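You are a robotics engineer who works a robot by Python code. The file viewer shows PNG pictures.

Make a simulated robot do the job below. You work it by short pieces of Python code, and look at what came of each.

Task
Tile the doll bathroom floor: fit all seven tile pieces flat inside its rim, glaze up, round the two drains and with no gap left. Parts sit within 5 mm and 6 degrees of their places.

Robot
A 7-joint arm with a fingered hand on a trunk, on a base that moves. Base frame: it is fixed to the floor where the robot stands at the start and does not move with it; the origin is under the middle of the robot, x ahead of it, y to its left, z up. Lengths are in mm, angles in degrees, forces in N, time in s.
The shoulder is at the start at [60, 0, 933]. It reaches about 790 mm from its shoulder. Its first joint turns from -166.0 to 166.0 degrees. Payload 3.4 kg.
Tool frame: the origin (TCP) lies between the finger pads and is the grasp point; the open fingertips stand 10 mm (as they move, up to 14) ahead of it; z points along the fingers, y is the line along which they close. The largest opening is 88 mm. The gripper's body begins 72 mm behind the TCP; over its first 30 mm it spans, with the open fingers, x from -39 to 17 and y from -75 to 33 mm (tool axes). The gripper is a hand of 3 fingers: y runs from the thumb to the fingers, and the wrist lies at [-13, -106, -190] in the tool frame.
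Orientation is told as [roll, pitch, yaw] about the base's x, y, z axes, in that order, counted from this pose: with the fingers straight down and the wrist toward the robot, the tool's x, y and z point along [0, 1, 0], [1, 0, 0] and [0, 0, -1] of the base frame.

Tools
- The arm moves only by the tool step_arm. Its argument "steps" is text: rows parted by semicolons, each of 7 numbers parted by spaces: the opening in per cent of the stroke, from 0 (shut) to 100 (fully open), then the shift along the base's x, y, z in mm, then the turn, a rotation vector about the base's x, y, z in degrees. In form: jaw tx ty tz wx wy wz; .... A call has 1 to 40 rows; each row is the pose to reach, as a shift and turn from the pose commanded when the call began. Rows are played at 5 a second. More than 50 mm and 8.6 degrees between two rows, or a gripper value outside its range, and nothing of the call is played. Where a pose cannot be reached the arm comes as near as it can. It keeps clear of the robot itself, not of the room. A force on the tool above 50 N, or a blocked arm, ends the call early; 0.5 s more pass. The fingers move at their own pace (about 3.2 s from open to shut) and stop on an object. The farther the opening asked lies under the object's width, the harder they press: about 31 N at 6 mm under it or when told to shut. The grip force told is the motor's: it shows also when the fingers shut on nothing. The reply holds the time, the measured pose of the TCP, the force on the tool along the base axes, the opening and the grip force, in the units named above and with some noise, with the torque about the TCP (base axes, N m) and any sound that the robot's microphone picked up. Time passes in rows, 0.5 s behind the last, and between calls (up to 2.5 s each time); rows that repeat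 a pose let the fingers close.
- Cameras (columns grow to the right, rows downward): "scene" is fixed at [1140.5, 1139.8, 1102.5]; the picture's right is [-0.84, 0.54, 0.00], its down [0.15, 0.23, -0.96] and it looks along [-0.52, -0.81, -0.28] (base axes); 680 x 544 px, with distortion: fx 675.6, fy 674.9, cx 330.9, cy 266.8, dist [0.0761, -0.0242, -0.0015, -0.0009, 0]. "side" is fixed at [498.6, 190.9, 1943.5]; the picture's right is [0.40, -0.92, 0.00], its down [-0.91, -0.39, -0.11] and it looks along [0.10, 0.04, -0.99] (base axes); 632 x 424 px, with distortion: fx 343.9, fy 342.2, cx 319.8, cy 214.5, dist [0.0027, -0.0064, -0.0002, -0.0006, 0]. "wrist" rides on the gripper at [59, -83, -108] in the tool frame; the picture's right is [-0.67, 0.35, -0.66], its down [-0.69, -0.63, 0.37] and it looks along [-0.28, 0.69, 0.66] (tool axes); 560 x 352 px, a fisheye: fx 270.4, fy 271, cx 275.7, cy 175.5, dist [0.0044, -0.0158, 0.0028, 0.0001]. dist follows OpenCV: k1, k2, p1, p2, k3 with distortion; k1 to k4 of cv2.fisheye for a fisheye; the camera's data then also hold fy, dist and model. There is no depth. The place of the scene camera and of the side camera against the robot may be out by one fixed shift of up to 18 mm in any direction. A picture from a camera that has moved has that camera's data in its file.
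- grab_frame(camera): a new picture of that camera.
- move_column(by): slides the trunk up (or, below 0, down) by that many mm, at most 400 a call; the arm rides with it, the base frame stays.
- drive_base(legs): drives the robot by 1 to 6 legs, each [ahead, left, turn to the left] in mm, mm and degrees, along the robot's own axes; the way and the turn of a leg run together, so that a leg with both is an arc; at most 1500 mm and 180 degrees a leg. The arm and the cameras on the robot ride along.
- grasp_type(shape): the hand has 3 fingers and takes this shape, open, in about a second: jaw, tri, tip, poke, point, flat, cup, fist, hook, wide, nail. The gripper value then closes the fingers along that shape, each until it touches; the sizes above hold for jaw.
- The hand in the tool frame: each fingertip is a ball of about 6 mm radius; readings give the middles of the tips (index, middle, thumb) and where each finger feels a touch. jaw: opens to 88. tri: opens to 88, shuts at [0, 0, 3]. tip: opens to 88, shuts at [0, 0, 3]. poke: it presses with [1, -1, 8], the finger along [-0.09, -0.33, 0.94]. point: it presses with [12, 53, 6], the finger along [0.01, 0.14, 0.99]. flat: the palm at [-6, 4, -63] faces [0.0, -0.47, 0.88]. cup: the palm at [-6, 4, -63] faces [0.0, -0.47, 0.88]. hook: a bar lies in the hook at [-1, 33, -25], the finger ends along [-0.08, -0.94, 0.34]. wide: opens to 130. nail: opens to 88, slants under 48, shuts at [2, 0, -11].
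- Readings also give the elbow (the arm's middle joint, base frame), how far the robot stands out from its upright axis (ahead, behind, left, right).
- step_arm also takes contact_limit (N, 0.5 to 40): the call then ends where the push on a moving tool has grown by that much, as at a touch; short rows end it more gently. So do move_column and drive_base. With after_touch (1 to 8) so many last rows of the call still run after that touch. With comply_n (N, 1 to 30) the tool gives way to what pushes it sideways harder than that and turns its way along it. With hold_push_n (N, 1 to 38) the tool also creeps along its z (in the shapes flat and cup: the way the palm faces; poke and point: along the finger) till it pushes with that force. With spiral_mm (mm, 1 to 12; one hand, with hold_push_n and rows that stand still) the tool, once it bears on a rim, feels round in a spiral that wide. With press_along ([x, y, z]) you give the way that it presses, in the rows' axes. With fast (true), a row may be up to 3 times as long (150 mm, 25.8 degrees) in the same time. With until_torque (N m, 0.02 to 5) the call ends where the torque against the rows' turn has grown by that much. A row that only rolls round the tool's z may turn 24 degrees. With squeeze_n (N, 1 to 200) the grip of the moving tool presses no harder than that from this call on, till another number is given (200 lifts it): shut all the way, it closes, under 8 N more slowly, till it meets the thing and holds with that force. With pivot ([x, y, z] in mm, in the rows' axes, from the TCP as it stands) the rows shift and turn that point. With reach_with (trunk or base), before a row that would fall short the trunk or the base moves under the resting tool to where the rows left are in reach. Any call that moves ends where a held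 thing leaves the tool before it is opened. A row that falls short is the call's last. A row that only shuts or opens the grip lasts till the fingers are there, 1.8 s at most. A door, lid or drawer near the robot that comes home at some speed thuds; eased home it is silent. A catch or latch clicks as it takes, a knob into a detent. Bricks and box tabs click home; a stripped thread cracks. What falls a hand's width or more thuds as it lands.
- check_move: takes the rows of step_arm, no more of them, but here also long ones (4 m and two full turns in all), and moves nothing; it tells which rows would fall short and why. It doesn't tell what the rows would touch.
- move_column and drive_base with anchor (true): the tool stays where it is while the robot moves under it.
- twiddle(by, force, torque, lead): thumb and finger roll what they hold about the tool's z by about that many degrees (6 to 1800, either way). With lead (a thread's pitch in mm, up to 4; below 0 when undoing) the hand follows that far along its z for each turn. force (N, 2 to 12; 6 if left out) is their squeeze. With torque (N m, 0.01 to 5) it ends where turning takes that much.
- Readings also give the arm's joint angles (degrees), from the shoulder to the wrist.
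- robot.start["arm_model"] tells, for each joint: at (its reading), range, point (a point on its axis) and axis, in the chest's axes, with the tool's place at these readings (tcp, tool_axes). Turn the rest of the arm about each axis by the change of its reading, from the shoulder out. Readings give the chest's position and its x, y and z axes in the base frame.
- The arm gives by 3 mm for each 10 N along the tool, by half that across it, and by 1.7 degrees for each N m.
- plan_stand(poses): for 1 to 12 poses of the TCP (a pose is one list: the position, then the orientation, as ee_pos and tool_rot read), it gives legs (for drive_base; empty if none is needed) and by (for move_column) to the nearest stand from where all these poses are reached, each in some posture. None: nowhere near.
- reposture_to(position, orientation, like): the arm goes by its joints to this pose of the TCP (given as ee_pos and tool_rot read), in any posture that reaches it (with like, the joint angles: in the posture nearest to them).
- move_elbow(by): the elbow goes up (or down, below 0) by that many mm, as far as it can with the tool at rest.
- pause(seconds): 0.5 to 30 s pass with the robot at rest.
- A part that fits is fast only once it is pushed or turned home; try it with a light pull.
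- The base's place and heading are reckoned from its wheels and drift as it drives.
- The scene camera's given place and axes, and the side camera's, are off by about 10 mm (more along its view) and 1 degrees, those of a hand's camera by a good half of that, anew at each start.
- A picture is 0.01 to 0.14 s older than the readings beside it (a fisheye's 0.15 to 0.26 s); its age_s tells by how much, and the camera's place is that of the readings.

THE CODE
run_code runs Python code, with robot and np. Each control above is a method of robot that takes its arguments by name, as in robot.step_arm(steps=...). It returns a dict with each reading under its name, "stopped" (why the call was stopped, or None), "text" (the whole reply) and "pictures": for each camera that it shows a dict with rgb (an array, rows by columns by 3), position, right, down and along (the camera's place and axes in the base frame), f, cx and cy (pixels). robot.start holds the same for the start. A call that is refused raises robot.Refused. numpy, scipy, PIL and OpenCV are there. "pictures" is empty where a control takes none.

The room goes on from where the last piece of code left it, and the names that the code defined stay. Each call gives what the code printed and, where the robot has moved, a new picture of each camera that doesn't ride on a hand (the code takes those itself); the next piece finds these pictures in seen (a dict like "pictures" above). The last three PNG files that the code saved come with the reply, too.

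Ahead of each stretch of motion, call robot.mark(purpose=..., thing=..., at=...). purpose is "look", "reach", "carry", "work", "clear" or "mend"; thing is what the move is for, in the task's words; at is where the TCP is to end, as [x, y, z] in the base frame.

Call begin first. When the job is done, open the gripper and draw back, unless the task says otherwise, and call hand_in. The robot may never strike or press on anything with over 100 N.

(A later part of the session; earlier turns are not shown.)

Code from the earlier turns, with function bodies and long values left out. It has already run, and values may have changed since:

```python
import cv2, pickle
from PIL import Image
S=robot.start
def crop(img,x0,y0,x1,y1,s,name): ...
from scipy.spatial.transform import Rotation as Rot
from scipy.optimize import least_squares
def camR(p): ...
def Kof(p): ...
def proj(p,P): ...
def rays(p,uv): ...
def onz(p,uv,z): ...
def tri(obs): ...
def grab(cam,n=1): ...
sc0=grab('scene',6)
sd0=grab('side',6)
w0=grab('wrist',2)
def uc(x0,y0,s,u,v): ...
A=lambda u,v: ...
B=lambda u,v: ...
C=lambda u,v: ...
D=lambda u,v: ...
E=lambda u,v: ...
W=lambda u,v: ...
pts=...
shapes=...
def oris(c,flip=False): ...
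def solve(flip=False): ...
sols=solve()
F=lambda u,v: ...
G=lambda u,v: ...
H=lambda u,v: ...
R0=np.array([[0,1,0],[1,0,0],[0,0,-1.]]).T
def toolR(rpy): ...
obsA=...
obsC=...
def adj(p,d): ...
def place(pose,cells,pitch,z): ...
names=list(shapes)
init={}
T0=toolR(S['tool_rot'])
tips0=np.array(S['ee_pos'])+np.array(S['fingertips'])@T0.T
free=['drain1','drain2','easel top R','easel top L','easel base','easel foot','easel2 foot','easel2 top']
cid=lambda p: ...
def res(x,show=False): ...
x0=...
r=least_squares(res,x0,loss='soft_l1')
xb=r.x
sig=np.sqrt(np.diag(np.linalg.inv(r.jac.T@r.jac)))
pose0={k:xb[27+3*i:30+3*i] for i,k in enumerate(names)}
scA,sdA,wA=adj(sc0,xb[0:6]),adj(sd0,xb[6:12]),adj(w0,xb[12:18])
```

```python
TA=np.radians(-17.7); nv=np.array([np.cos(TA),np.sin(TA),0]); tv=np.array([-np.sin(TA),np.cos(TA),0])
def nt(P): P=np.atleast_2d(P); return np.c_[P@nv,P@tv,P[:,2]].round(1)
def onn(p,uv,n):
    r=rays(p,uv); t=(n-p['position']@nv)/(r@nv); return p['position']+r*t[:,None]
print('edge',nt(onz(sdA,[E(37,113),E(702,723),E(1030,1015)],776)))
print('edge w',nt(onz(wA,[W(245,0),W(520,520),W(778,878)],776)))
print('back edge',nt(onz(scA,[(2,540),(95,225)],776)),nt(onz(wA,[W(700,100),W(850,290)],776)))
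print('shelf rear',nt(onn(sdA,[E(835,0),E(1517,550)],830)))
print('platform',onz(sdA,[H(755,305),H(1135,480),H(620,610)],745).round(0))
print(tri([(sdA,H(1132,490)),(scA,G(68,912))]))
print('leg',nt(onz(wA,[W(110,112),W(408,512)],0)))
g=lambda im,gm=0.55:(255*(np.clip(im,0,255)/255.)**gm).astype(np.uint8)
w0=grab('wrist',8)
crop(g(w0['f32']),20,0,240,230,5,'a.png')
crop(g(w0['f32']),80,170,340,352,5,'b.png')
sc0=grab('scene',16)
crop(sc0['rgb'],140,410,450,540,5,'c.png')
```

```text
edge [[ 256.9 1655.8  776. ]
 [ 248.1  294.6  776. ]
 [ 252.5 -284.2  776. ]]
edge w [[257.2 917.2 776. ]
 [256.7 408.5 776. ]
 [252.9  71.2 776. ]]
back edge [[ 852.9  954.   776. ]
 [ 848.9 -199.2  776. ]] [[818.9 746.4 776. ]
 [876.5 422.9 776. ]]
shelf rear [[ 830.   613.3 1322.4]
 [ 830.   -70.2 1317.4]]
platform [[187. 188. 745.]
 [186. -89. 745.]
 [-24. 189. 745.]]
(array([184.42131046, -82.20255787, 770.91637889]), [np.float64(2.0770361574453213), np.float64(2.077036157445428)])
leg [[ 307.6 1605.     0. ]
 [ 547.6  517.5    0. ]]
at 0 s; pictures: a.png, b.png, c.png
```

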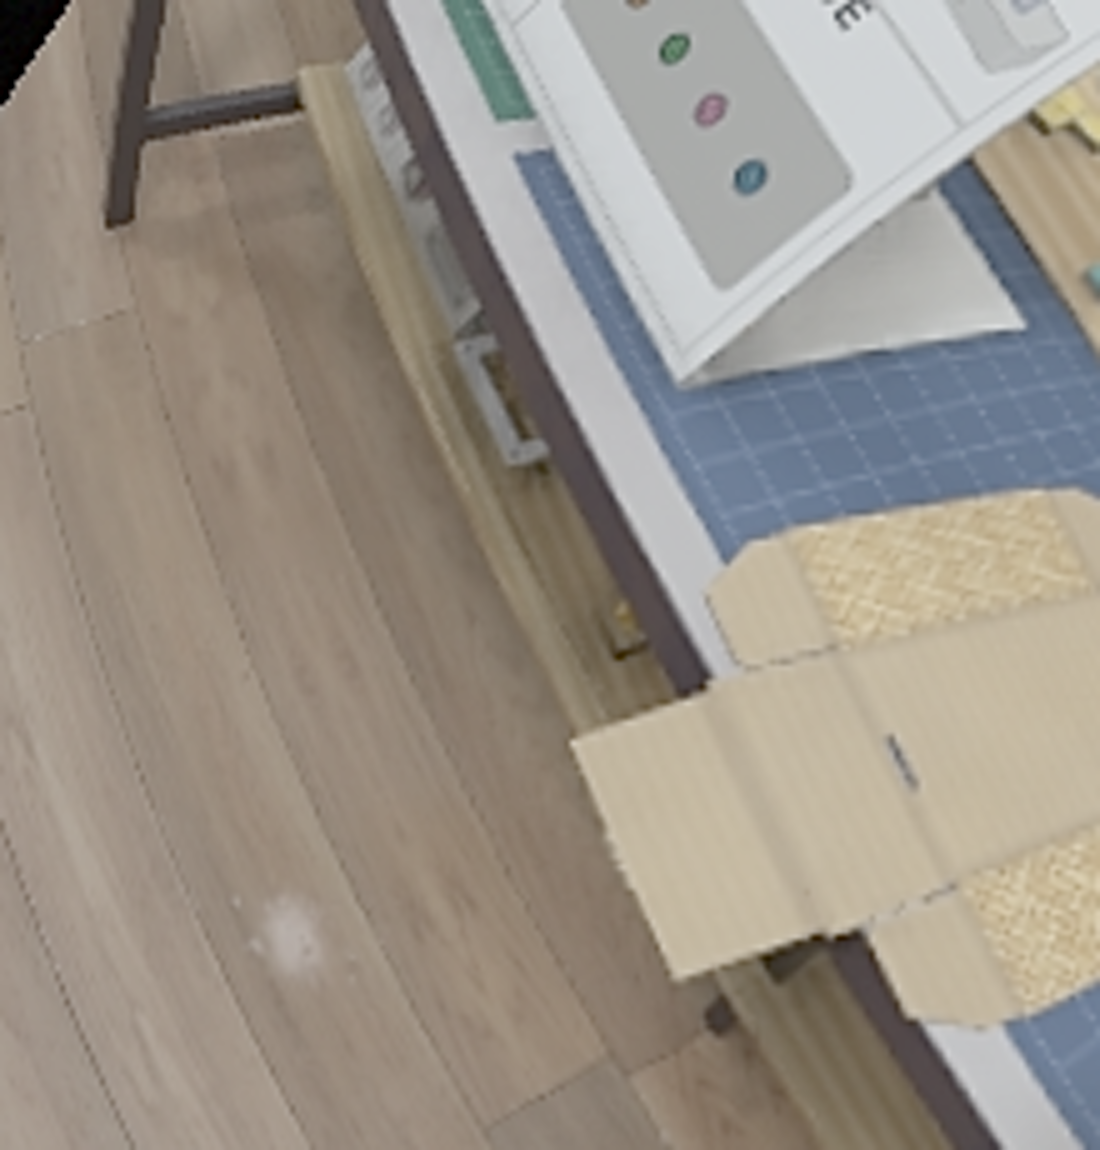

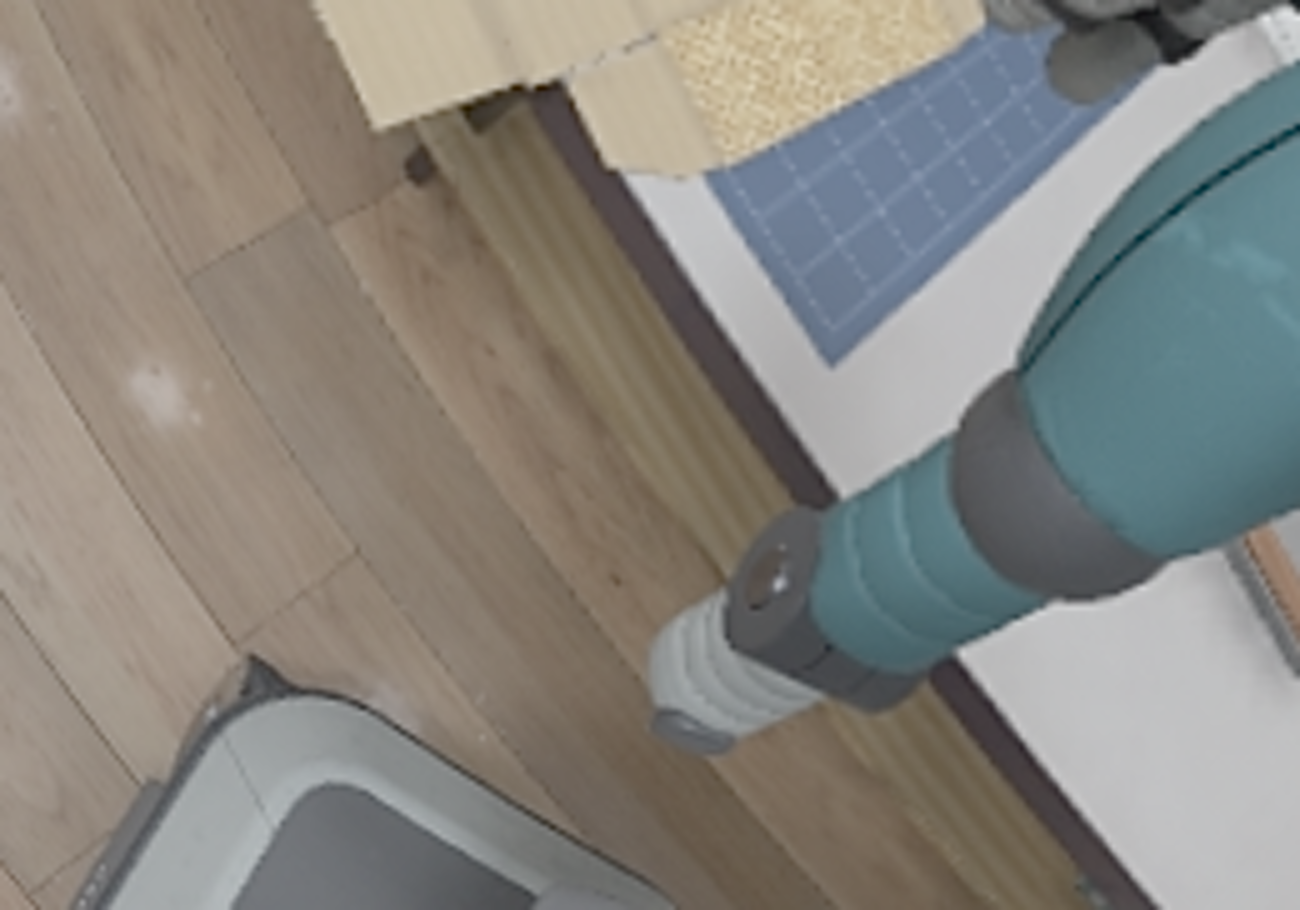

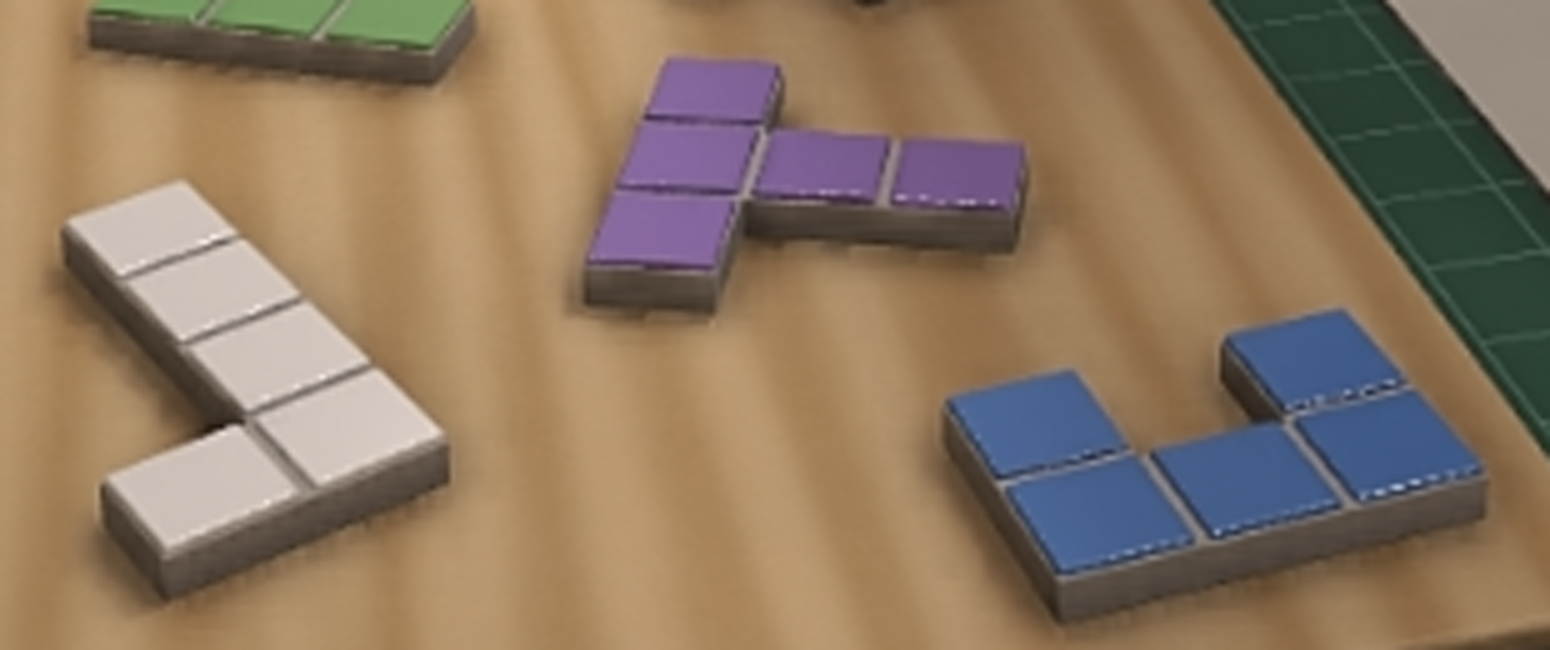

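```python
X,e=tri([(sdA,H(148,465)),(scA,G(930,150))]); print('cam body',X,e,(X-S['ee_pos'])@T0)
I=lambda u,v:uc(20,0,5,u,v)
def ont(p,uv,tt):
    r=rays(p,uv); t=(tt-p['position']@tv)/(r@tv); return p['position']+r*t[:,None]
print('lower shelf',nt(ont(wA,[I(300,70),I(145,112)],1605)))
print('wall shelf front',nt(onz(sdA,[E(490,0),E(975,403),E(1517,860)],1265)), nt(onn(sdA,[E(835,0),E(1517,550)],853)))
print('flap',nt(onz(sdA,[E(541,630),E(581,672)],779)))
AM=S['arm_model']; q0=np.array(AM['at']); JP=np.array(AM['point']); JA=np.array(AM['axis']); JA/=np.linalg.norm(JA,axis=1)[:,None]; JR=np.array(AM['range'])
def rod(a,t):
    K=np.array([[0,-a[2],a[1]],[a[2],0,-a[0]],[-a[1],a[0],0]]); return np.eye(3)+np.sin(t)*K+(1-np.cos(t))*K@K
def fk(q):
    R=np.eye(3); p=np.zeros(3); Ts=[]
    for i in range(7):
        Ri=rod(JA[i],np.radians(q[i]-q0[i])); p=p+R@(JP[i]-Ri@JP[i]); R=R@Ri; Ts.append((R,p))
    return R@AM['tcp']+p,R@np.array(AM['tool_axes']).T,Ts
cp=np.array(S['chest position']); cR=np.array(S['chest axes']).T
im=cv2.resize(sd0['rgb'][280:424,130:400],None,fx=5,fy=5,interpolation=cv2.INTER_CUBIC)
im2=cv2.resize(sc0['rgb'][0:280,370:640],None,fx=4,fy=4,interpolation=cv2.INTER_CUBIC)
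PP=np.r_[JP@cR.T+cp,[w0['position']]]
for P in PP:
    for img,cam,o,s in((im,sdA,(130,280),5),(im2,scA,(370,0),4)):
        u=(proj(cam,P)[0]-o+.5)*s; rr=50*cam['f']/((P-cam['position'])@cam['along'])*s
        cv2.circle(img,tuple(u.astype(int)),int(rr),(255,0,0),1); cv2.circle(img,tuple(u.astype(int)),3,(255,0,0),-1)
Image.fromarray(im).save('a.png'); Image.fromarray(im2).save('b.png')
print(fk(np.zeros(7))[:2])
for k in names: print(k,nt(place(pose0[k],shapes[k],24.28,791))[:,:2].tolist())
```

```text
cam body [ 128.82137214  397.98137353 1163.74918926] [np.float64(1.831975550143223), np.float64(1.8319755501433277)] [  62.26442273  -97.37862786 -124.35805053]
lower shelf [[ 498.8 1605.   176.2]
 [ 320.8 1605.   156.6]]
wall shelf front [[ 665.1  870.9 1265. ]
 [ 665.7  310.7 1265. ]
 [ 663.1 -245.8 1265. ]] [[ 853.   629.5 1288.1]
 [ 853.   -92.  1282.8]]
flap [[195.2 547.6 779. ]
 [189.6 466.5 779. ]]
(array([ 91.23784624,  10.99588403, 786.62555213]), array([[ 2.07788513e-05, -7.98070466e-01,  6.02565442e-01],
       [ 9.99999997e-01, -6.00457001e-04, -8.28638348e-04],
       [ 1.02236323e-03,  6.02564694e-01,  7.98070299e-01]]))
L [[705.7, 965.7], [714.6, 943.1], [723.5, 920.5], [732.4, 897.9], [728.3, 974.6]]
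Y [[552.7, 677.1], [576.9, 679.3], [601.1, 681.4], [625.3, 683.5], [579.0, 655.1]]
U [[553.6, 1012.2], [577.7, 1014.7], [601.8, 1017.3], [556.1, 988.0], [604.4, 993.1]]
T [[649.4, 922.8], [640.2, 900.3], [630.9, 877.8], [617.7, 909.5], [595.2, 918.8]]
t [[683.3, 833.3], [704.6, 821.7], [725.9, 810.1], [693.0, 800.3]]
W [[626.0, 787.6], [617.3, 810.2], [594.6, 801.6], [585.9, 824.2], [563.3, 815.6]]
V [[712.0, 746.6], [722.6, 724.7], [733.2, 702.9], [690.2, 736.0], [668.3, 725.5]]
at 0 s; pictures: a.png, b.png
```

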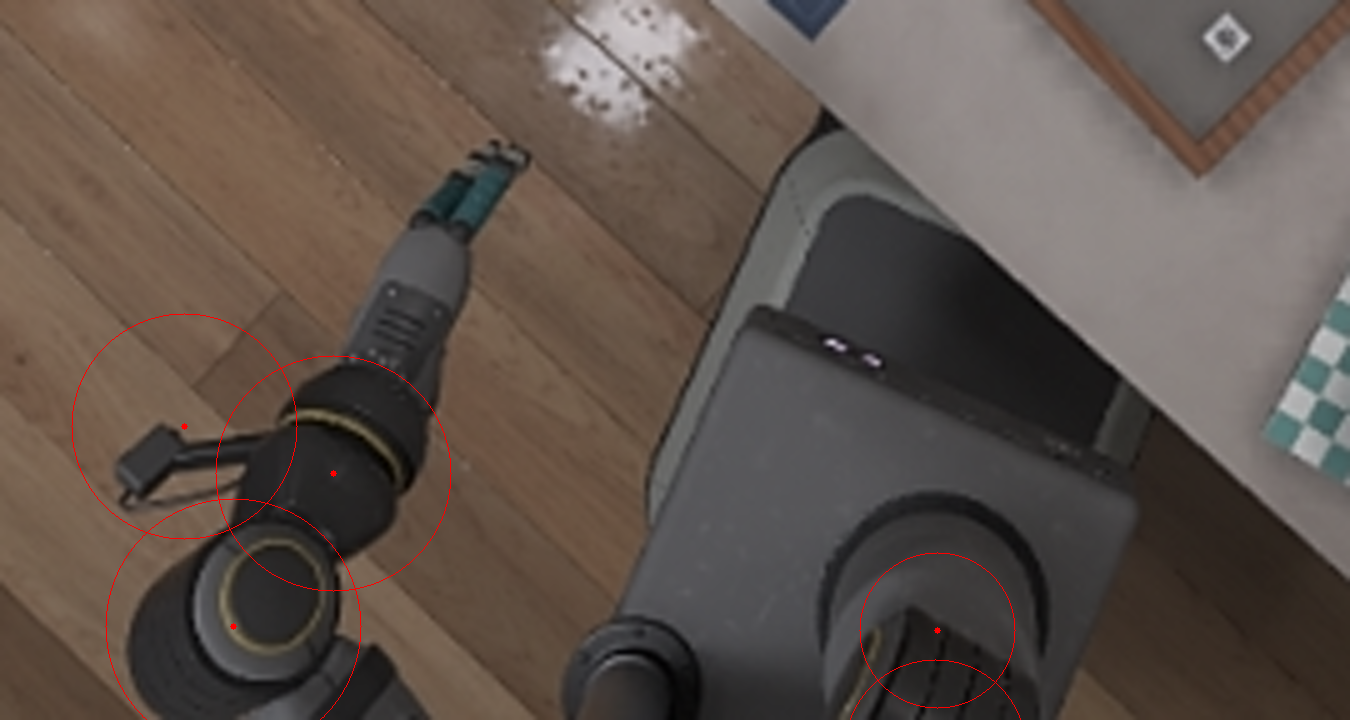

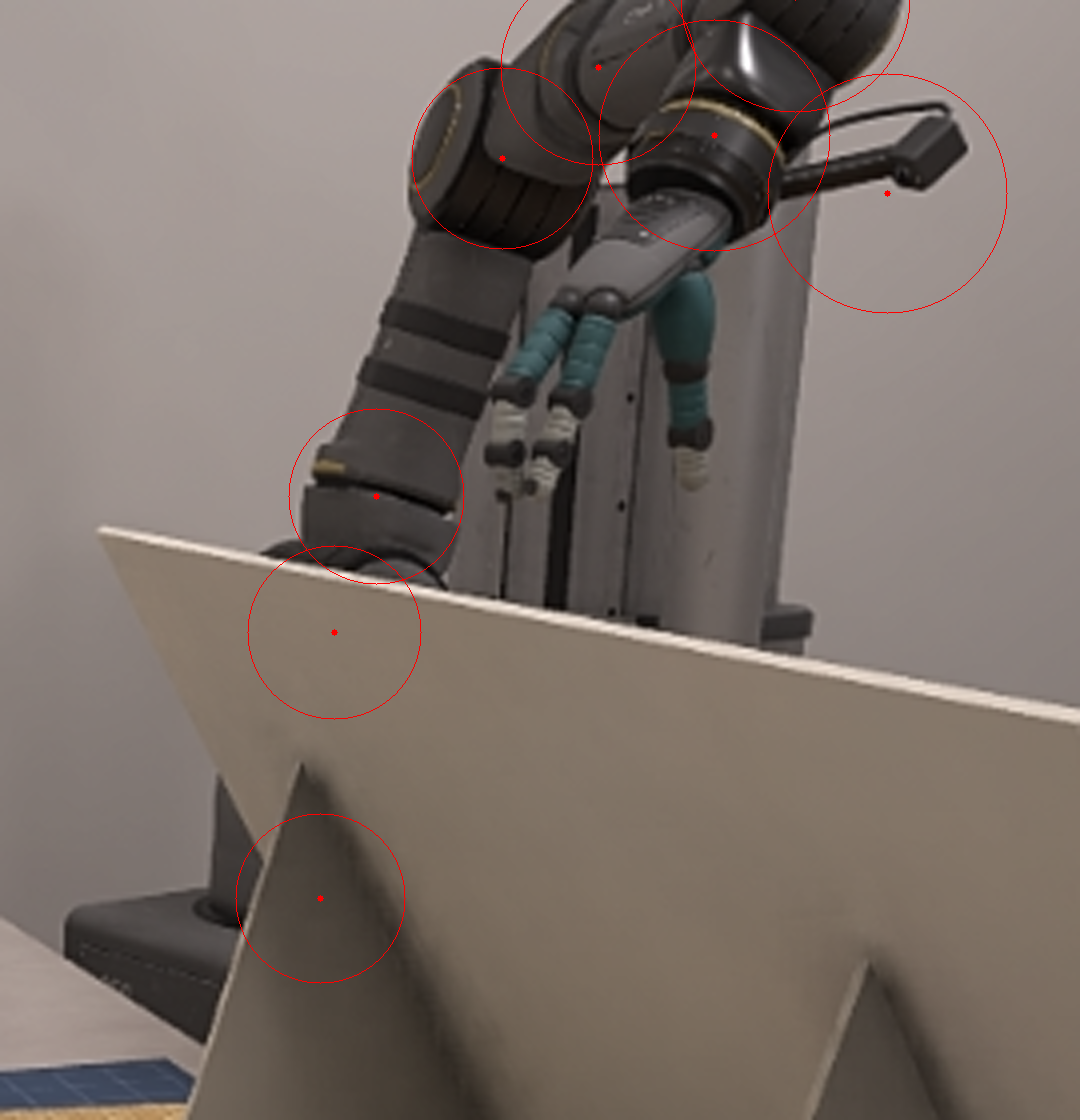

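```python
J=lambda u,v:uc(140,410,5,u,v)
for a,b in [((585,268),(718,272)),((1486,474),(1058,580)),((1058,580),(943,402)),((163,559),(448,441)),((163,559),(101,487)),((448,441),(185,181))]:
    P=onz(scA,[J(*a),J(*b)],790.6); print(np.linalg.norm(P[0]-P[1]).round(2),end=' ')
print()
def height(cam,top,bot,z):
    P=onz(cam,top,z)[0]; return z-least_squares(lambda h:(proj(cam,[P[0],P[1],h[0]])[0]-bot),[z-8]).x[0]
print('h',[height(scA,J(*a),J(*b),790.6).round(2) for a,b in [((1486,474),(1486,517)),((1058,580),(1061,622)),((163,559),(165,600)),((448,441),(449,484)),((718,272),(716,311))]])
pz,Rz0,Tz=fk(np.zeros(7))
SH=JP[1].copy(); WRz=Tz[4][0]@JP[5]+Tz[4][1]; ELz=Tz[2][0]@JP[3]+Tz[2][1]
WT=Rz0.T@(WRz-pz); print('zero',SH,ELz.round(1),WRz.round(1),WT.round(1),[ (Tz[i][0]@JA[i]).round(2) for i in range(7)])
```

```text
22.37 70.17 46.54 46.36 21.65 95.64 
h [np.float64(7.36), np.float64(6.89), np.float64(6.78), np.float64(7.46), np.float64(7.29)]
zero [60.9 -0.9  0.3] [ 95.3  -1.2 260.7] [ 61.3  -1.6 571.3] [ -12.8 -105.9 -189.8] [array([-0.,  0., -1.]), array([0., 1., 0.]), array([ 0., -0.,  1.]), array([0., 1., 0.]), array([ 0., -0.,  1.]), array([0., 1., 0.]), array([ 0., -0.,  1.])]
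at 0 s; pictures: none, as the robot has not moved
```

```python
def Rz(a): a=np.radians(a); return np.array([[np.cos(a),-np.sin(a),0],[np.sin(a),np.cos(a),0],[0,0,1.]])
def Ry(a): a=np.radians(a); return np.array([[np.cos(a),0,np.sin(a)],[0,1,0],[-np.sin(a),0,np.cos(a)]])
wrap=lambda a:(a+180)%360-180
U_=np.array([34.3,0,260.4]); F_=np.array([-34.1,0,310.6]); LU=np.linalg.norm(U_); LF=np.linalg.norm(F_)
aU=np.degrees(np.arctan2(U_[0],U_[2])); aF=np.degrees(np.arctan2(-F_[0],F_[2]))
def ik(P,R,base,sw=0):
    # base=(x,y,heading,chest z); world pose P,R
    Rb=Rz(base[2]); c=np.array([base[0],base[1],base[3]]); sh=c+Rb@SH; w=P+R@WT
    d=w-sh; Dd=np.linalg.norm(d)
    if Dd>LU+LF-1: return None
    u=d/Dd; up=np.array([0,0,1.])-u[2]*u; up/=np.linalg.norm(up); up=rod(u,np.radians(sw))@up
    a=(LU**2-LF**2+Dd**2)/(2*Dd); el=sh+a*u+np.sqrt(LU**2-a*a)*up
    y=np.cross(up,u); z3=rod(y,-np.radians(aU))@(el-sh)/LU; R3=Rb.T@np.c_[np.cross(y,z3),y,z3]
    q4=np.degrees(np.arccos((el-sh)@(w-el)/LU/LF))+aU+aF
    e=Rot.from_matrix(R3).as_euler('ZYZ',degrees=True)
    f=Rot.from_matrix((R3@Ry(q4)).T@Rb.T@R@Rz0.T).as_euler('ZYZ',degrees=True)
    R4=Rb@R3@Ry(q4)
    return dict(q=np.r_[-e[0],e[1],e[2],q4,f],sh=sh,el=el,w=w,D=Dd,fa=w-R4[:,2]*260,ua=sh+z3*200,P=P,R=R)
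def spheres(s):
    L=[]
    for a,b,r,n in [(s['sh'],s['el'],52,7),(s['el'],s['fa'],52,2),(s['fa'],s['w'],47,14)]:
        for t in np.linspace(0,1,n): L.append(np.r_[a+(b-a)*t,r])
    L.append(np.r_[s['w'],57])
    for p,r in [((-13,-64,-134),42),((-8,-25,-90),35),((-3,10,-60),28),((0,35,-25),22),((0,-35,-40),20),((62,-97,-124),26),((0,0,-15),15)]:
        L.append(np.r_[s['P']+s['R']@p,r])
    return np.array(L)
def dpoly(p2,poly):
    d=np.full(len(p2),1e9); ins=np.ones(len(p2),bool)
    for a,b in zip(poly,np.roll(poly,-1,0)):
        t=np.clip((p2-a)@(b-a)/((b-a)@(b-a)),0,1); d=np.minimum(d,np.linalg.norm(p2-a-t[:,None]*(b-a),axis=1))
        ins&=((b-a)[0]*(p2-a)[:,1]-(b-a)[1]*(p2-a)[:,0])>0
    return np.where(ins,0,d)
OBS={'easel':([(300,778),(305,778),(450,1040),(445,1043)],660,1086),'strut':([(300,778),(488,778),(420,995)],700,1050),
'easel2':([(621,778),(850,778),(850,1040),(769,1042)],-115,313),'wall':([(850,700),(900,700),(900,1500),(850,1500)],-2000,3000),
'shelf':([(655,1252),(900,1252),(900,1290),(655,1290)],-2000,3000),'toilet':([(300,776),(460,776),(460,890),(300,890)],-210,-70),'bottles':([(490,776),(550,776),(550,825),(490,825)],-160,10)}
def clear(s):
    Sp=spheres(s); n=Sp[:,:3]@nv; t=Sp[:,:3]@tv; best=(1e9,None)
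    for k,(poly,t0,t1) in OBS.items():
        d=np.hypot(dpoly(np.c_[n,Sp[:,2]],np.array(poly,float)),np.maximum(0,np.maximum(t0-t,t-t1)))-Sp[:,3]
        if d.min()<best[0]: best=(round(d.min()),k,int(d.argmin()))
    return best
def stand(n,t,h=-17.7,z=1112): p=n*nv+t*tv; return (p[0],p[1],h,z)
TY=lambda y:toolR([0,0,y])
gr={'Y':((1.8,0),77.3),'T':((1,1.2),50),'L':((1.3,0),3.8),'V':((1.1,0),8.1),'V2':((0,1.1),98.1),'t':((1,1),-46.2),'t2':((1,.5),43.8),'W':((1,1.5),93.2),'U':((1,0),78.3),'U2':((2,1),168.3),'U3':((1,0),-101.7)}
import warnings; warnings.filterwarnings('ignore')
for k,(c,y) in gr.items():
    P=place(pose0[k[0]],[c],24,793)[0]; print(k,nt(P),y)
    for nb in (45,100,150):
        out=[]
        for tb in range(400,1101,100):
            s=ik(P,TY(y),stand(nb,tb))
            if s: out.append(f"{tb}:D{s['D']:.0f} c{clear(s)[0]} q6={s['q'][5]:.0f}")
        print('   ',nb,' | '.join(out))
fr0=xb[24:27]
for y in (67.5,157.5,-112.5,-22.5):
    P=np.r_[fr0[:2],803]; print('floor',y)
    for nb in (45,100,150):
        out=[]
        for tb in range(200,701,100):
            s=ik(P,TY(y),stand(nb,tb))
            if s: out.append(f"{tb}:D{s['D']:.0f} c{clear(s)[0]} {s['q'][4:].round()}")
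        print('   ',nb,' | '.join(out))
```

```text
Y [[595.8 680.9 793. ]] 77.3
    45 400:D557 c89 q6=56 | 500:D534 c74 q6=57 | 600:D528 c57 q6=62 | 700:D542 c32 q6=70 | 800:D573 c-23 q6=87
    100 400:D507 c90 q6=46 | 500:D481 c90 q6=49 | 600:D475 c81 q6=54 | 700:D490 c64 q6=61 | 800:D524 c38 q6=72 | 900:D574 c-22 q6=93
    150 400:D462 c90 q6=40 | 500:D434 c90 q6=44 | 600:D427 c90 q6=49 | 700:D444 c85 q6=56 | 800:D481 c65 q6=65 | 900:D535 c36 q6=79
T [[613.6 911.5 793. ]] 50
    45 600:D539 c0 q6=33 | 700:D509 c13 q6=35 | 800:D497 c18 q6=41 | 900:D505 c15 q6=48 | 1000:D532 c3 q6=58
    100 500:D541 c7 q6=26 | 600:D491 c27 q6=26 | 700:D457 c36 q6=30 | 800:D444 c39 q6=36 | 900:D453 c37 q6=43 | 1000:D483 c30 q6=52 | 1100:D530 c13 q6=65
    150 400:D570 c-12 q6=30 | 500:D503 c31 q6=19 | 600:D448 c44 q6=22 | 700:D411 c46 q6=28 | 800:D396 c46 q6=34 | 900:D406 c46 q6=40 | 1000:D440 c46 q6=49 | 1100:D491 c34 q6=60
L [[717.2 936.6 793. ]] 3.8
    45 700:D565 c-7 q6=24 | 800:D540 c17 q6=17 | 900:D534 c22 q6=20 | 1000:D545 c14 q6=28
    100 600:D559 c10 q6=22 | 700:D515 c41 q6=8 | 800:D488 c52 q6=7 | 900:D480 c55 q6=14 | 1000:D493 c50 q6=22 | 1100:D525 c36 q6=32
    150 600:D519 c48 q6=12 | 700:D471 c66 q6=2 | 800:D441 c74 q6=8 | 900:D432 c76 q6=15 | 1000:D447 c73 q6=21 | 1100:D482 c63 q6=29
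V [[723.5 722.8 793. ]] 8.1
    45 500:D568 c12 q6=26 | 600:D548 c18 q6=21 | 700:D545 c19 q6=26 | 800:D560 c4 q6=36
    100 400:D558 c48 q6=21 | 500:D518 c52 q6=10 | 600:D495 c56 q6=12 | 700:D491 c57 q6=19 | 800:D508 c50 q6=27 | 900:D543 c30 q6=39
    150 400:D516 c70 q6=9 | 500:D472 c73 q6=3 | 600:D447 c73 q6=11 | 700:D444 c73 q6=18 | 800:D462 c73 q6=25 | 900:D500 c63 q6=34 | 1000:D554 c30 q6=48
V2 [[688.3 735.1 793. ]] 98.1
    45 
    100 
    150 500:D569 c47 q6=75 | 600:D552 c44 q6=74 | 700:D553 c34 q6=79 | 800:D571 c-7 q6=91
t [[692.9 800.7 793. ]] -46.2
    45 600:D559 c-12 q6=44 | 700:D524 c12 q6=31 | 800:D506 c19 q6=22 | 900:D508 c18 q6=15 | 1000:D529 c10 q6=13 | 1100:D567 c-21 q6=25
    100 500:D566 c-11 q6=54 | 600:D512 c25 q6=37 | 700:D473 c38 q6=27 | 800:D454 c43 q6=20 | 900:D456 c43 q6=12 | 1000:D479 c36 q6=5 | 1100:D521 c22 q6=10
    150 500:D529 c26 q6=47 | 600:D471 c46 q6=35 | 700:D428 c55 q6=27 | 800:D406 c60 q6=21 | 900:D408 c59 q6=15 | 1000:D434 c54 q6=8 | 1100:D480 c43 q6=4
t2 [[698.6 811.3 793. ]] 43.8
    45 700:D569 c-2 q6=51
    100 500:D557 c29 q6=34 | 600:D527 c53 q6=34 | 700:D515 c61 q6=39 | 800:D522 c56 q6=47 | 900:D548 c37 q6=58
    150 400:D562 c47 q6=29 | 500:D513 c72 q6=25 | 600:D480 c86 q6=28 | 700:D467 c91 q6=34 | 800:D475 c88 q6=42 | 900:D503 c76 q6=51 | 1000:D548 c44 q6=64
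W [[590.7 812.6 793. ]] 93.2
    45 600:D563 c2 q6=71 | 700:D550 c17 q6=72 | 800:D556 c11 q6=79
    100 500:D543 c33 q6=59 | 600:D511 c53 q6=59 | 700:D497 c59 q6=62 | 800:D503 c56 q6=68 | 900:D529 c43 q6=77 | 1000:D571 c-3 q6=94
    150 400:D551 c44 q6=54 | 500:D499 c67 q6=50 | 600:D464 c76 q6=52 | 700:D449 c76 q6=55 | 800:D456 c76 q6=60 | 900:D484 c73 q6=69 | 1000:D529 c52 q6=81
U [[ 577.4 1014.7  793. ]] 78.3
    45 700:D554 c-3 q6=54 | 800:D524 c16 q6=54 | 900:D512 c21 q6=58 | 1000:D520 c18 q6=64 | 1100:D545 c3 q6=75
    100 600:D555 c5 q6=47 | 700:D505 c32 q6=44 | 800:D472 c43 q6=46 | 900:D459 c47 q6=51 | 1000:D467 c44 q6=57 | 1100:D496 c35 q6=66
    150 600:D516 c36 q6=38 | 700:D462 c52 q6=38 | 800:D426 c52 q6=41 | 900:D411 c52 q6=46 | 1000:D421 c52 q6=52 | 1100:D452 c52 q6=60
U2 [[603.8 993.3 793. ]] 168.3
    45 
    100 1000:D562 c20 q6=96 | 1100:D568 c8 q6=98
    150 800:D558 c27 q6=93 | 900:D527 c65 q6=85 | 1000:D514 c67 q6=82 | 1100:D520 c67 q6=82
U3 [[ 577.4 1014.7  793. ]] -101.7
    45 800:D565 c-35 q6=82 | 900:D515 c-8 q6=65 | 1000:D481 c4 q6=55 | 1100:D467 c13 q6=48
    100 800:D523 c-4 q6=72 | 900:D468 c11 q6=59 | 1000:D430 c21 q6=50 | 1100:D414 c27 q6=43
    150 700:D557 c-12 q6=86 | 800:D486 c13 q6=67 | 900:D427 c24 q6=55 | 1000:D385 c34 q6=46 | 1100:D367 c39 q6=40
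floor 67.5
    45 200:D420 c96 [  47.   52. -144.] | 300:D465 c96 [  37.   62. -144.] | 400:D525 c96 [  29.   76. -142.]
    100 200:D372 c96 [  50.   48. -153.] | 300:D422 c96 [  37.   57. -151.] | 400:D487 c96 [  28.   70. -149.] | 500:D563 c96 [  23.   90. -146.]
    150 200:D330 c96 [  52.   45. -161.] | 300:D385 c96 [  36.   54. -157.] | 400:D456 c96 [  26.   66. -155.] | 500:D536 c96 [  21.   83. -152.]
floor 157.5
    45 200:D494 c81 [   0.   79. -180.] | 300:D511 c81 [ -7.  82. 172.] | 400:D546 c81 [-13.  90. 163.]
    100 200:D441 c81 [ -0.  69. 180.] | 300:D460 c81 [ -8.  72. 172.] | 400:D499 c81 [-15.  78. 163.] | 500:D554 c81 [-20.  89. 152.]
    150 200:D393 c81 [ -1.  61. 180.] | 300:D415 c81 [-10.  64. 172.] | 400:D457 c81 [-17.  70. 164.] | 500:D516 c81 [-22.  78. 153.]
floor -112.5
    45 200:D392 c93 [-51.  48. 148.] | 300:D388 c93 [-63.  43. 144.] | 400:D409 c93 [-69.  38. 136.] | 500:D452 c93 [-68.  35. 121.] | 600:D511 c93 [-57.  35.  98.]
    100 200:D341 c93 [-56.  44. 158.] | 300:D336 c93 [-72.  39. 155.] | 400:D360 c93 [-82.  35. 148.] | 500:D408 c93 [-82.  31. 133.] | 600:D473 c93 [-69.  28. 108.] | 700:D548 c93 [-45.  34.  74.]
    150 200:D296 c93 [-61.  41. 167.] | 300:D290 c93 [-82.  37. 167.] | 400:D318 c93 [-95.  34. 159.] | 500:D371 c93 [-97.  29. 144.] | 600:D441 c93 [-83.  24. 119.] | 700:D521 c93 [-54.  26.  81.]
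floor -22.5
    45 200:D294 c98 [ 174.   29. -178.] | 300:D324 c98 [ 145.   25. -167.] | 400:D380 c98 [ 111.   23. -144.] | 500:D451 c98 [  77.   27. -116.] | 600:D531 c98 [ 52.  39. -93.]
    100 200:D245 c98 [ 173.   37. -180.] | 300:D281 c98 [ 145.   32. -174.] | 400:D344 c98 [ 114.   28. -154.] | 500:D421 c98 [  82.   30. -128.] | 600:D506 c98 [  57.   39. -104.]
    150 200:D204 c98 [171.  46. 178.] | 300:D246 c98 [ 142.   37. -180.] | 400:D315 c98 [ 112.   31. -161.] | 500:D398 c98 [  83.   32. -136.] | 600:D487 c98 [  59.   40. -112.]
at 0 s; pictures: none, as the robot has not moved
```

```python
LOG=[]
def rd(r,full=False):
    global last
    last={k:v for k,v in r.items() if k!='pictures'}; LOG.append(last)
    if full: print(r['text'])
    else: print({k:v for k,v in last.items() if k not in('text','chest axes','stands out','shape')})
    return r
robot.mark(purpose='reach',thing='pink tile piece',at=[909,468,793])
r=rd(robot.move_column(by=180),True)
sc1=grab('scene',4); w1=grab('wrist',4); w1['reading']=last; sc1['reading']=last
crop(sc1['rgb'],340,60,520,280,5,'a.png'); crop(w1['rgb'],0,0,560,352,2.5,'b.png')
```

```text
clock: 2.8
ee_pos: [226.1, 334.9, 1219.1]
tool_rot: [-0.1, -0.1, 0.0]
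contact_force: [0.3, -0.1, -0.2]
torque: [0.04, -0.01, 0.02]
grip_width: 87.7
grip_force: 0.0
shape: jaw
fingertips: [[5.1, 48.9, 2.1], [-8.1, 49.7, 2.7], [0.1, -50.2, 0.5]]
joint angles: [6.4, -18.0, 70.6, 93.6, -16.9, 76.7, 67.3]
elbow: [-2.3, 40.4, 1364.6]
trunk travel left (down, up): [-586.0, 4.0]
robot x, y, heading: [-2.6, 4.1, -0.2]
stands out: [290.0, 270.0, 413.0, 281.0]
chest position: [-1.3, 0.8, 1112.9]
chest axes: [[1.0, 0.0, 0.0009], [0.0, 1.0, -0.001], [-0.0009, 0.001, 1.0]]
at 3 s; pictures: scene, side, a.png, b.png
```

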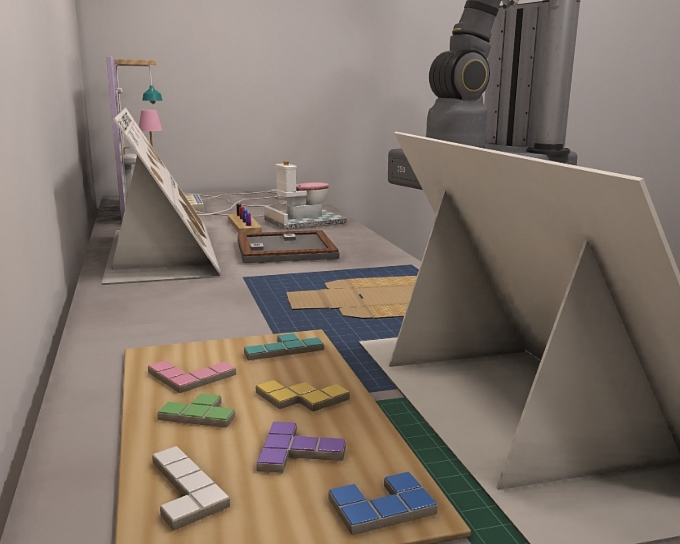

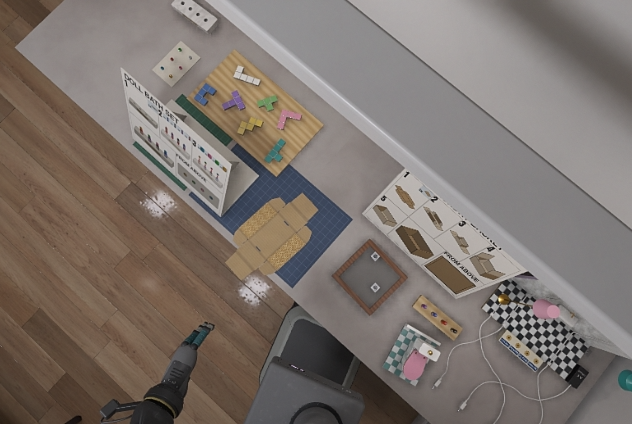

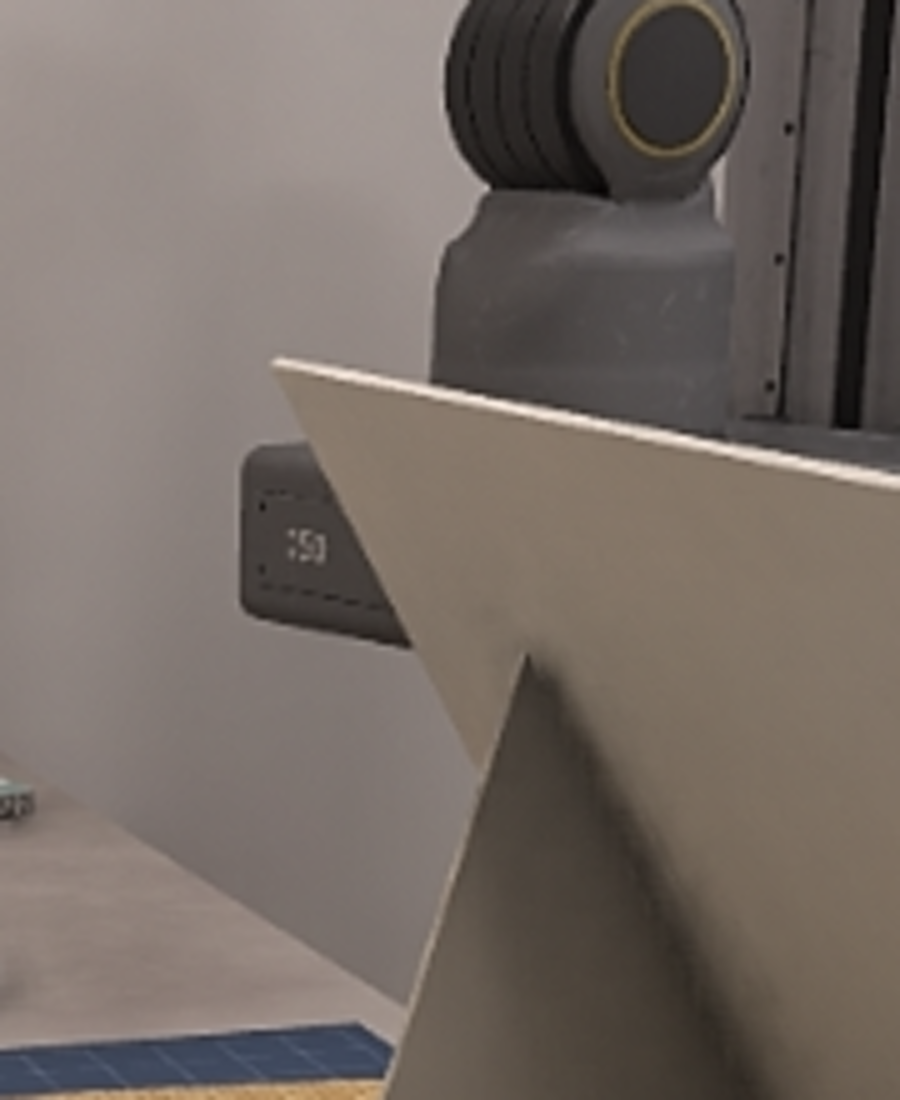

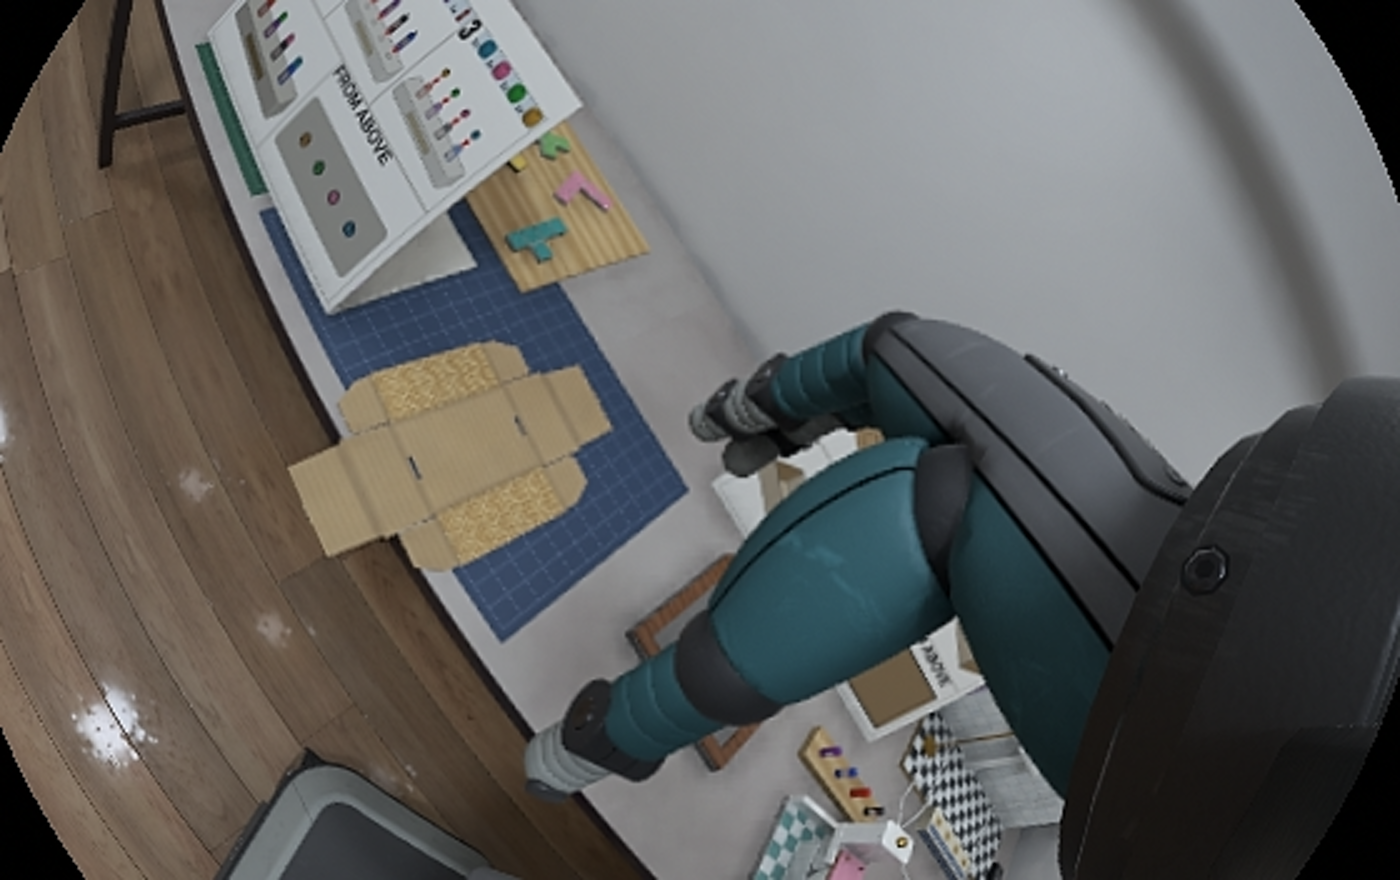

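```python
print('shadow',nt(onn(wA|{'position':w1['position']},[W(1160,10),W(1340,370)],850)))
for z in (1300,1400,1500,1600,1700):
    n=nt(onz(sdA,[E(975,403)],z))[0,0]; P=np.array([n*nv+t*tv+[0,0,z] for t in (-200,100,400,700)]); print(z,n,proj(w1,P).round().tolist())
w0['reading']={k:v for k,v in S.items() if k!='pictures'}
def drive_to(n,t,h=-17.7):
    x,y,hh=last['robot x, y, heading']; d=(n*nv+t*tv)-[x,y,0]; d=(Rz(hh).T@d)[:2]; th=np.radians(h-hh)
    if abs(h-hh)<1.0: th=0
    if th: d=np.linalg.solve(np.array([[np.sin(th),-(1-np.cos(th))],[1-np.cos(th),np.sin(th)]])/th,d)
    leg=[round(float(d[0]),1),round(float(d[1]),1),round(float(np.degrees(th)),1)]; print('leg',leg)
    return rd(robot.drive_base(legs=[leg]))
r=drive_to(110,500); print(r['text'])
w2=grab('wrist',4); w2['reading']=last
crop(w2['rgb'],0,0,560,352,2.5,'b.png')
```

```text
shadow [[ 850.   512.3 1498.8]
 [ 850.    50.7 1504.2]]
1300 652.7 [[504.0, 275.0], [481.0, 188.0], [428.0, 73.0], [351.0, -31.0]]
1400 615.8 [[536.0, 273.0], [519.0, 179.0], [466.0, 52.0], [379.0, -60.0]]
1500 578.9 [[568.0, 270.0], [559.0, 169.0], [507.0, 30.0], [410.0, -89.0]]
1600 541.9 [[600.0, 265.0], [598.0, 157.0], [547.0, 9.0], [442.0, -116.0]]
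1700 505.0 [[630.0, 259.0], [634.0, 145.0], [584.0, -11.0], [474.0, -139.0]]
leg [188.7, 475.6, -17.5]
{'stopped': None, 'clock': 6.1, 'ee_pos': [574.8, 684.8, 1220.8], 'tool_rot': [-0.1, -0.1, -17.8], 'contact_force': [0.6, 0.4, 0.0], 'torque': [0.01, 0.01, -0.04], 'grip_width': 87.7, 'grip_force': 0.0, 'fingertips': [[5.1, 48.9, 2.1], [-8.1, 49.7, 2.7], [0.1, -50.2, 0.5]], 'joint angles': [6.4, -17.9, 70.6, 93.5, -16.9, 76.8, 67.3], 'elbow': [265.4, 475.9, 1361.6], 'trunk travel left (down, up)': [-586.0, 4.0], 'robot x, y, heading': [258.6, 433.5, -18.1], 'chest position': [257.0, 436.0, 1113.5]}
clock: 6.1
ee_pos: [574.8, 684.8, 1220.8]
tool_rot: [-0.1, -0.1, -17.8]
contact_force: [0.6, 0.4, 0.0]
torque: [0.01, 0.01, -0.04]
grip_width: 87.7
grip_force: 0.0
shape: jaw
fingertips: [[5.1, 48.9, 2.1], [-8.1, 49.7, 2.7], [0.1, -50.2, 0.5]]
joint angles: [6.4, -17.9, 70.6, 93.5, -16.9, 76.8, 67.3]
elbow: [265.4, 475.9, 1361.6]
trunk travel left (down, up): [-586.0, 4.0]
robot x, y, heading: [258.6, 433.5, -18.1]
stands out: [290.0, 263.0, 413.0, 277.0]
chest position: [257.0, 436.0, 1113.5]
chest axes: [[0.9517, -0.3069, 0.0009], [0.3069, 0.9517, -0.0011], [-0.0005, 0.0013, 1.0]]
at 6 s; pictures: scene, side, b.png
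```

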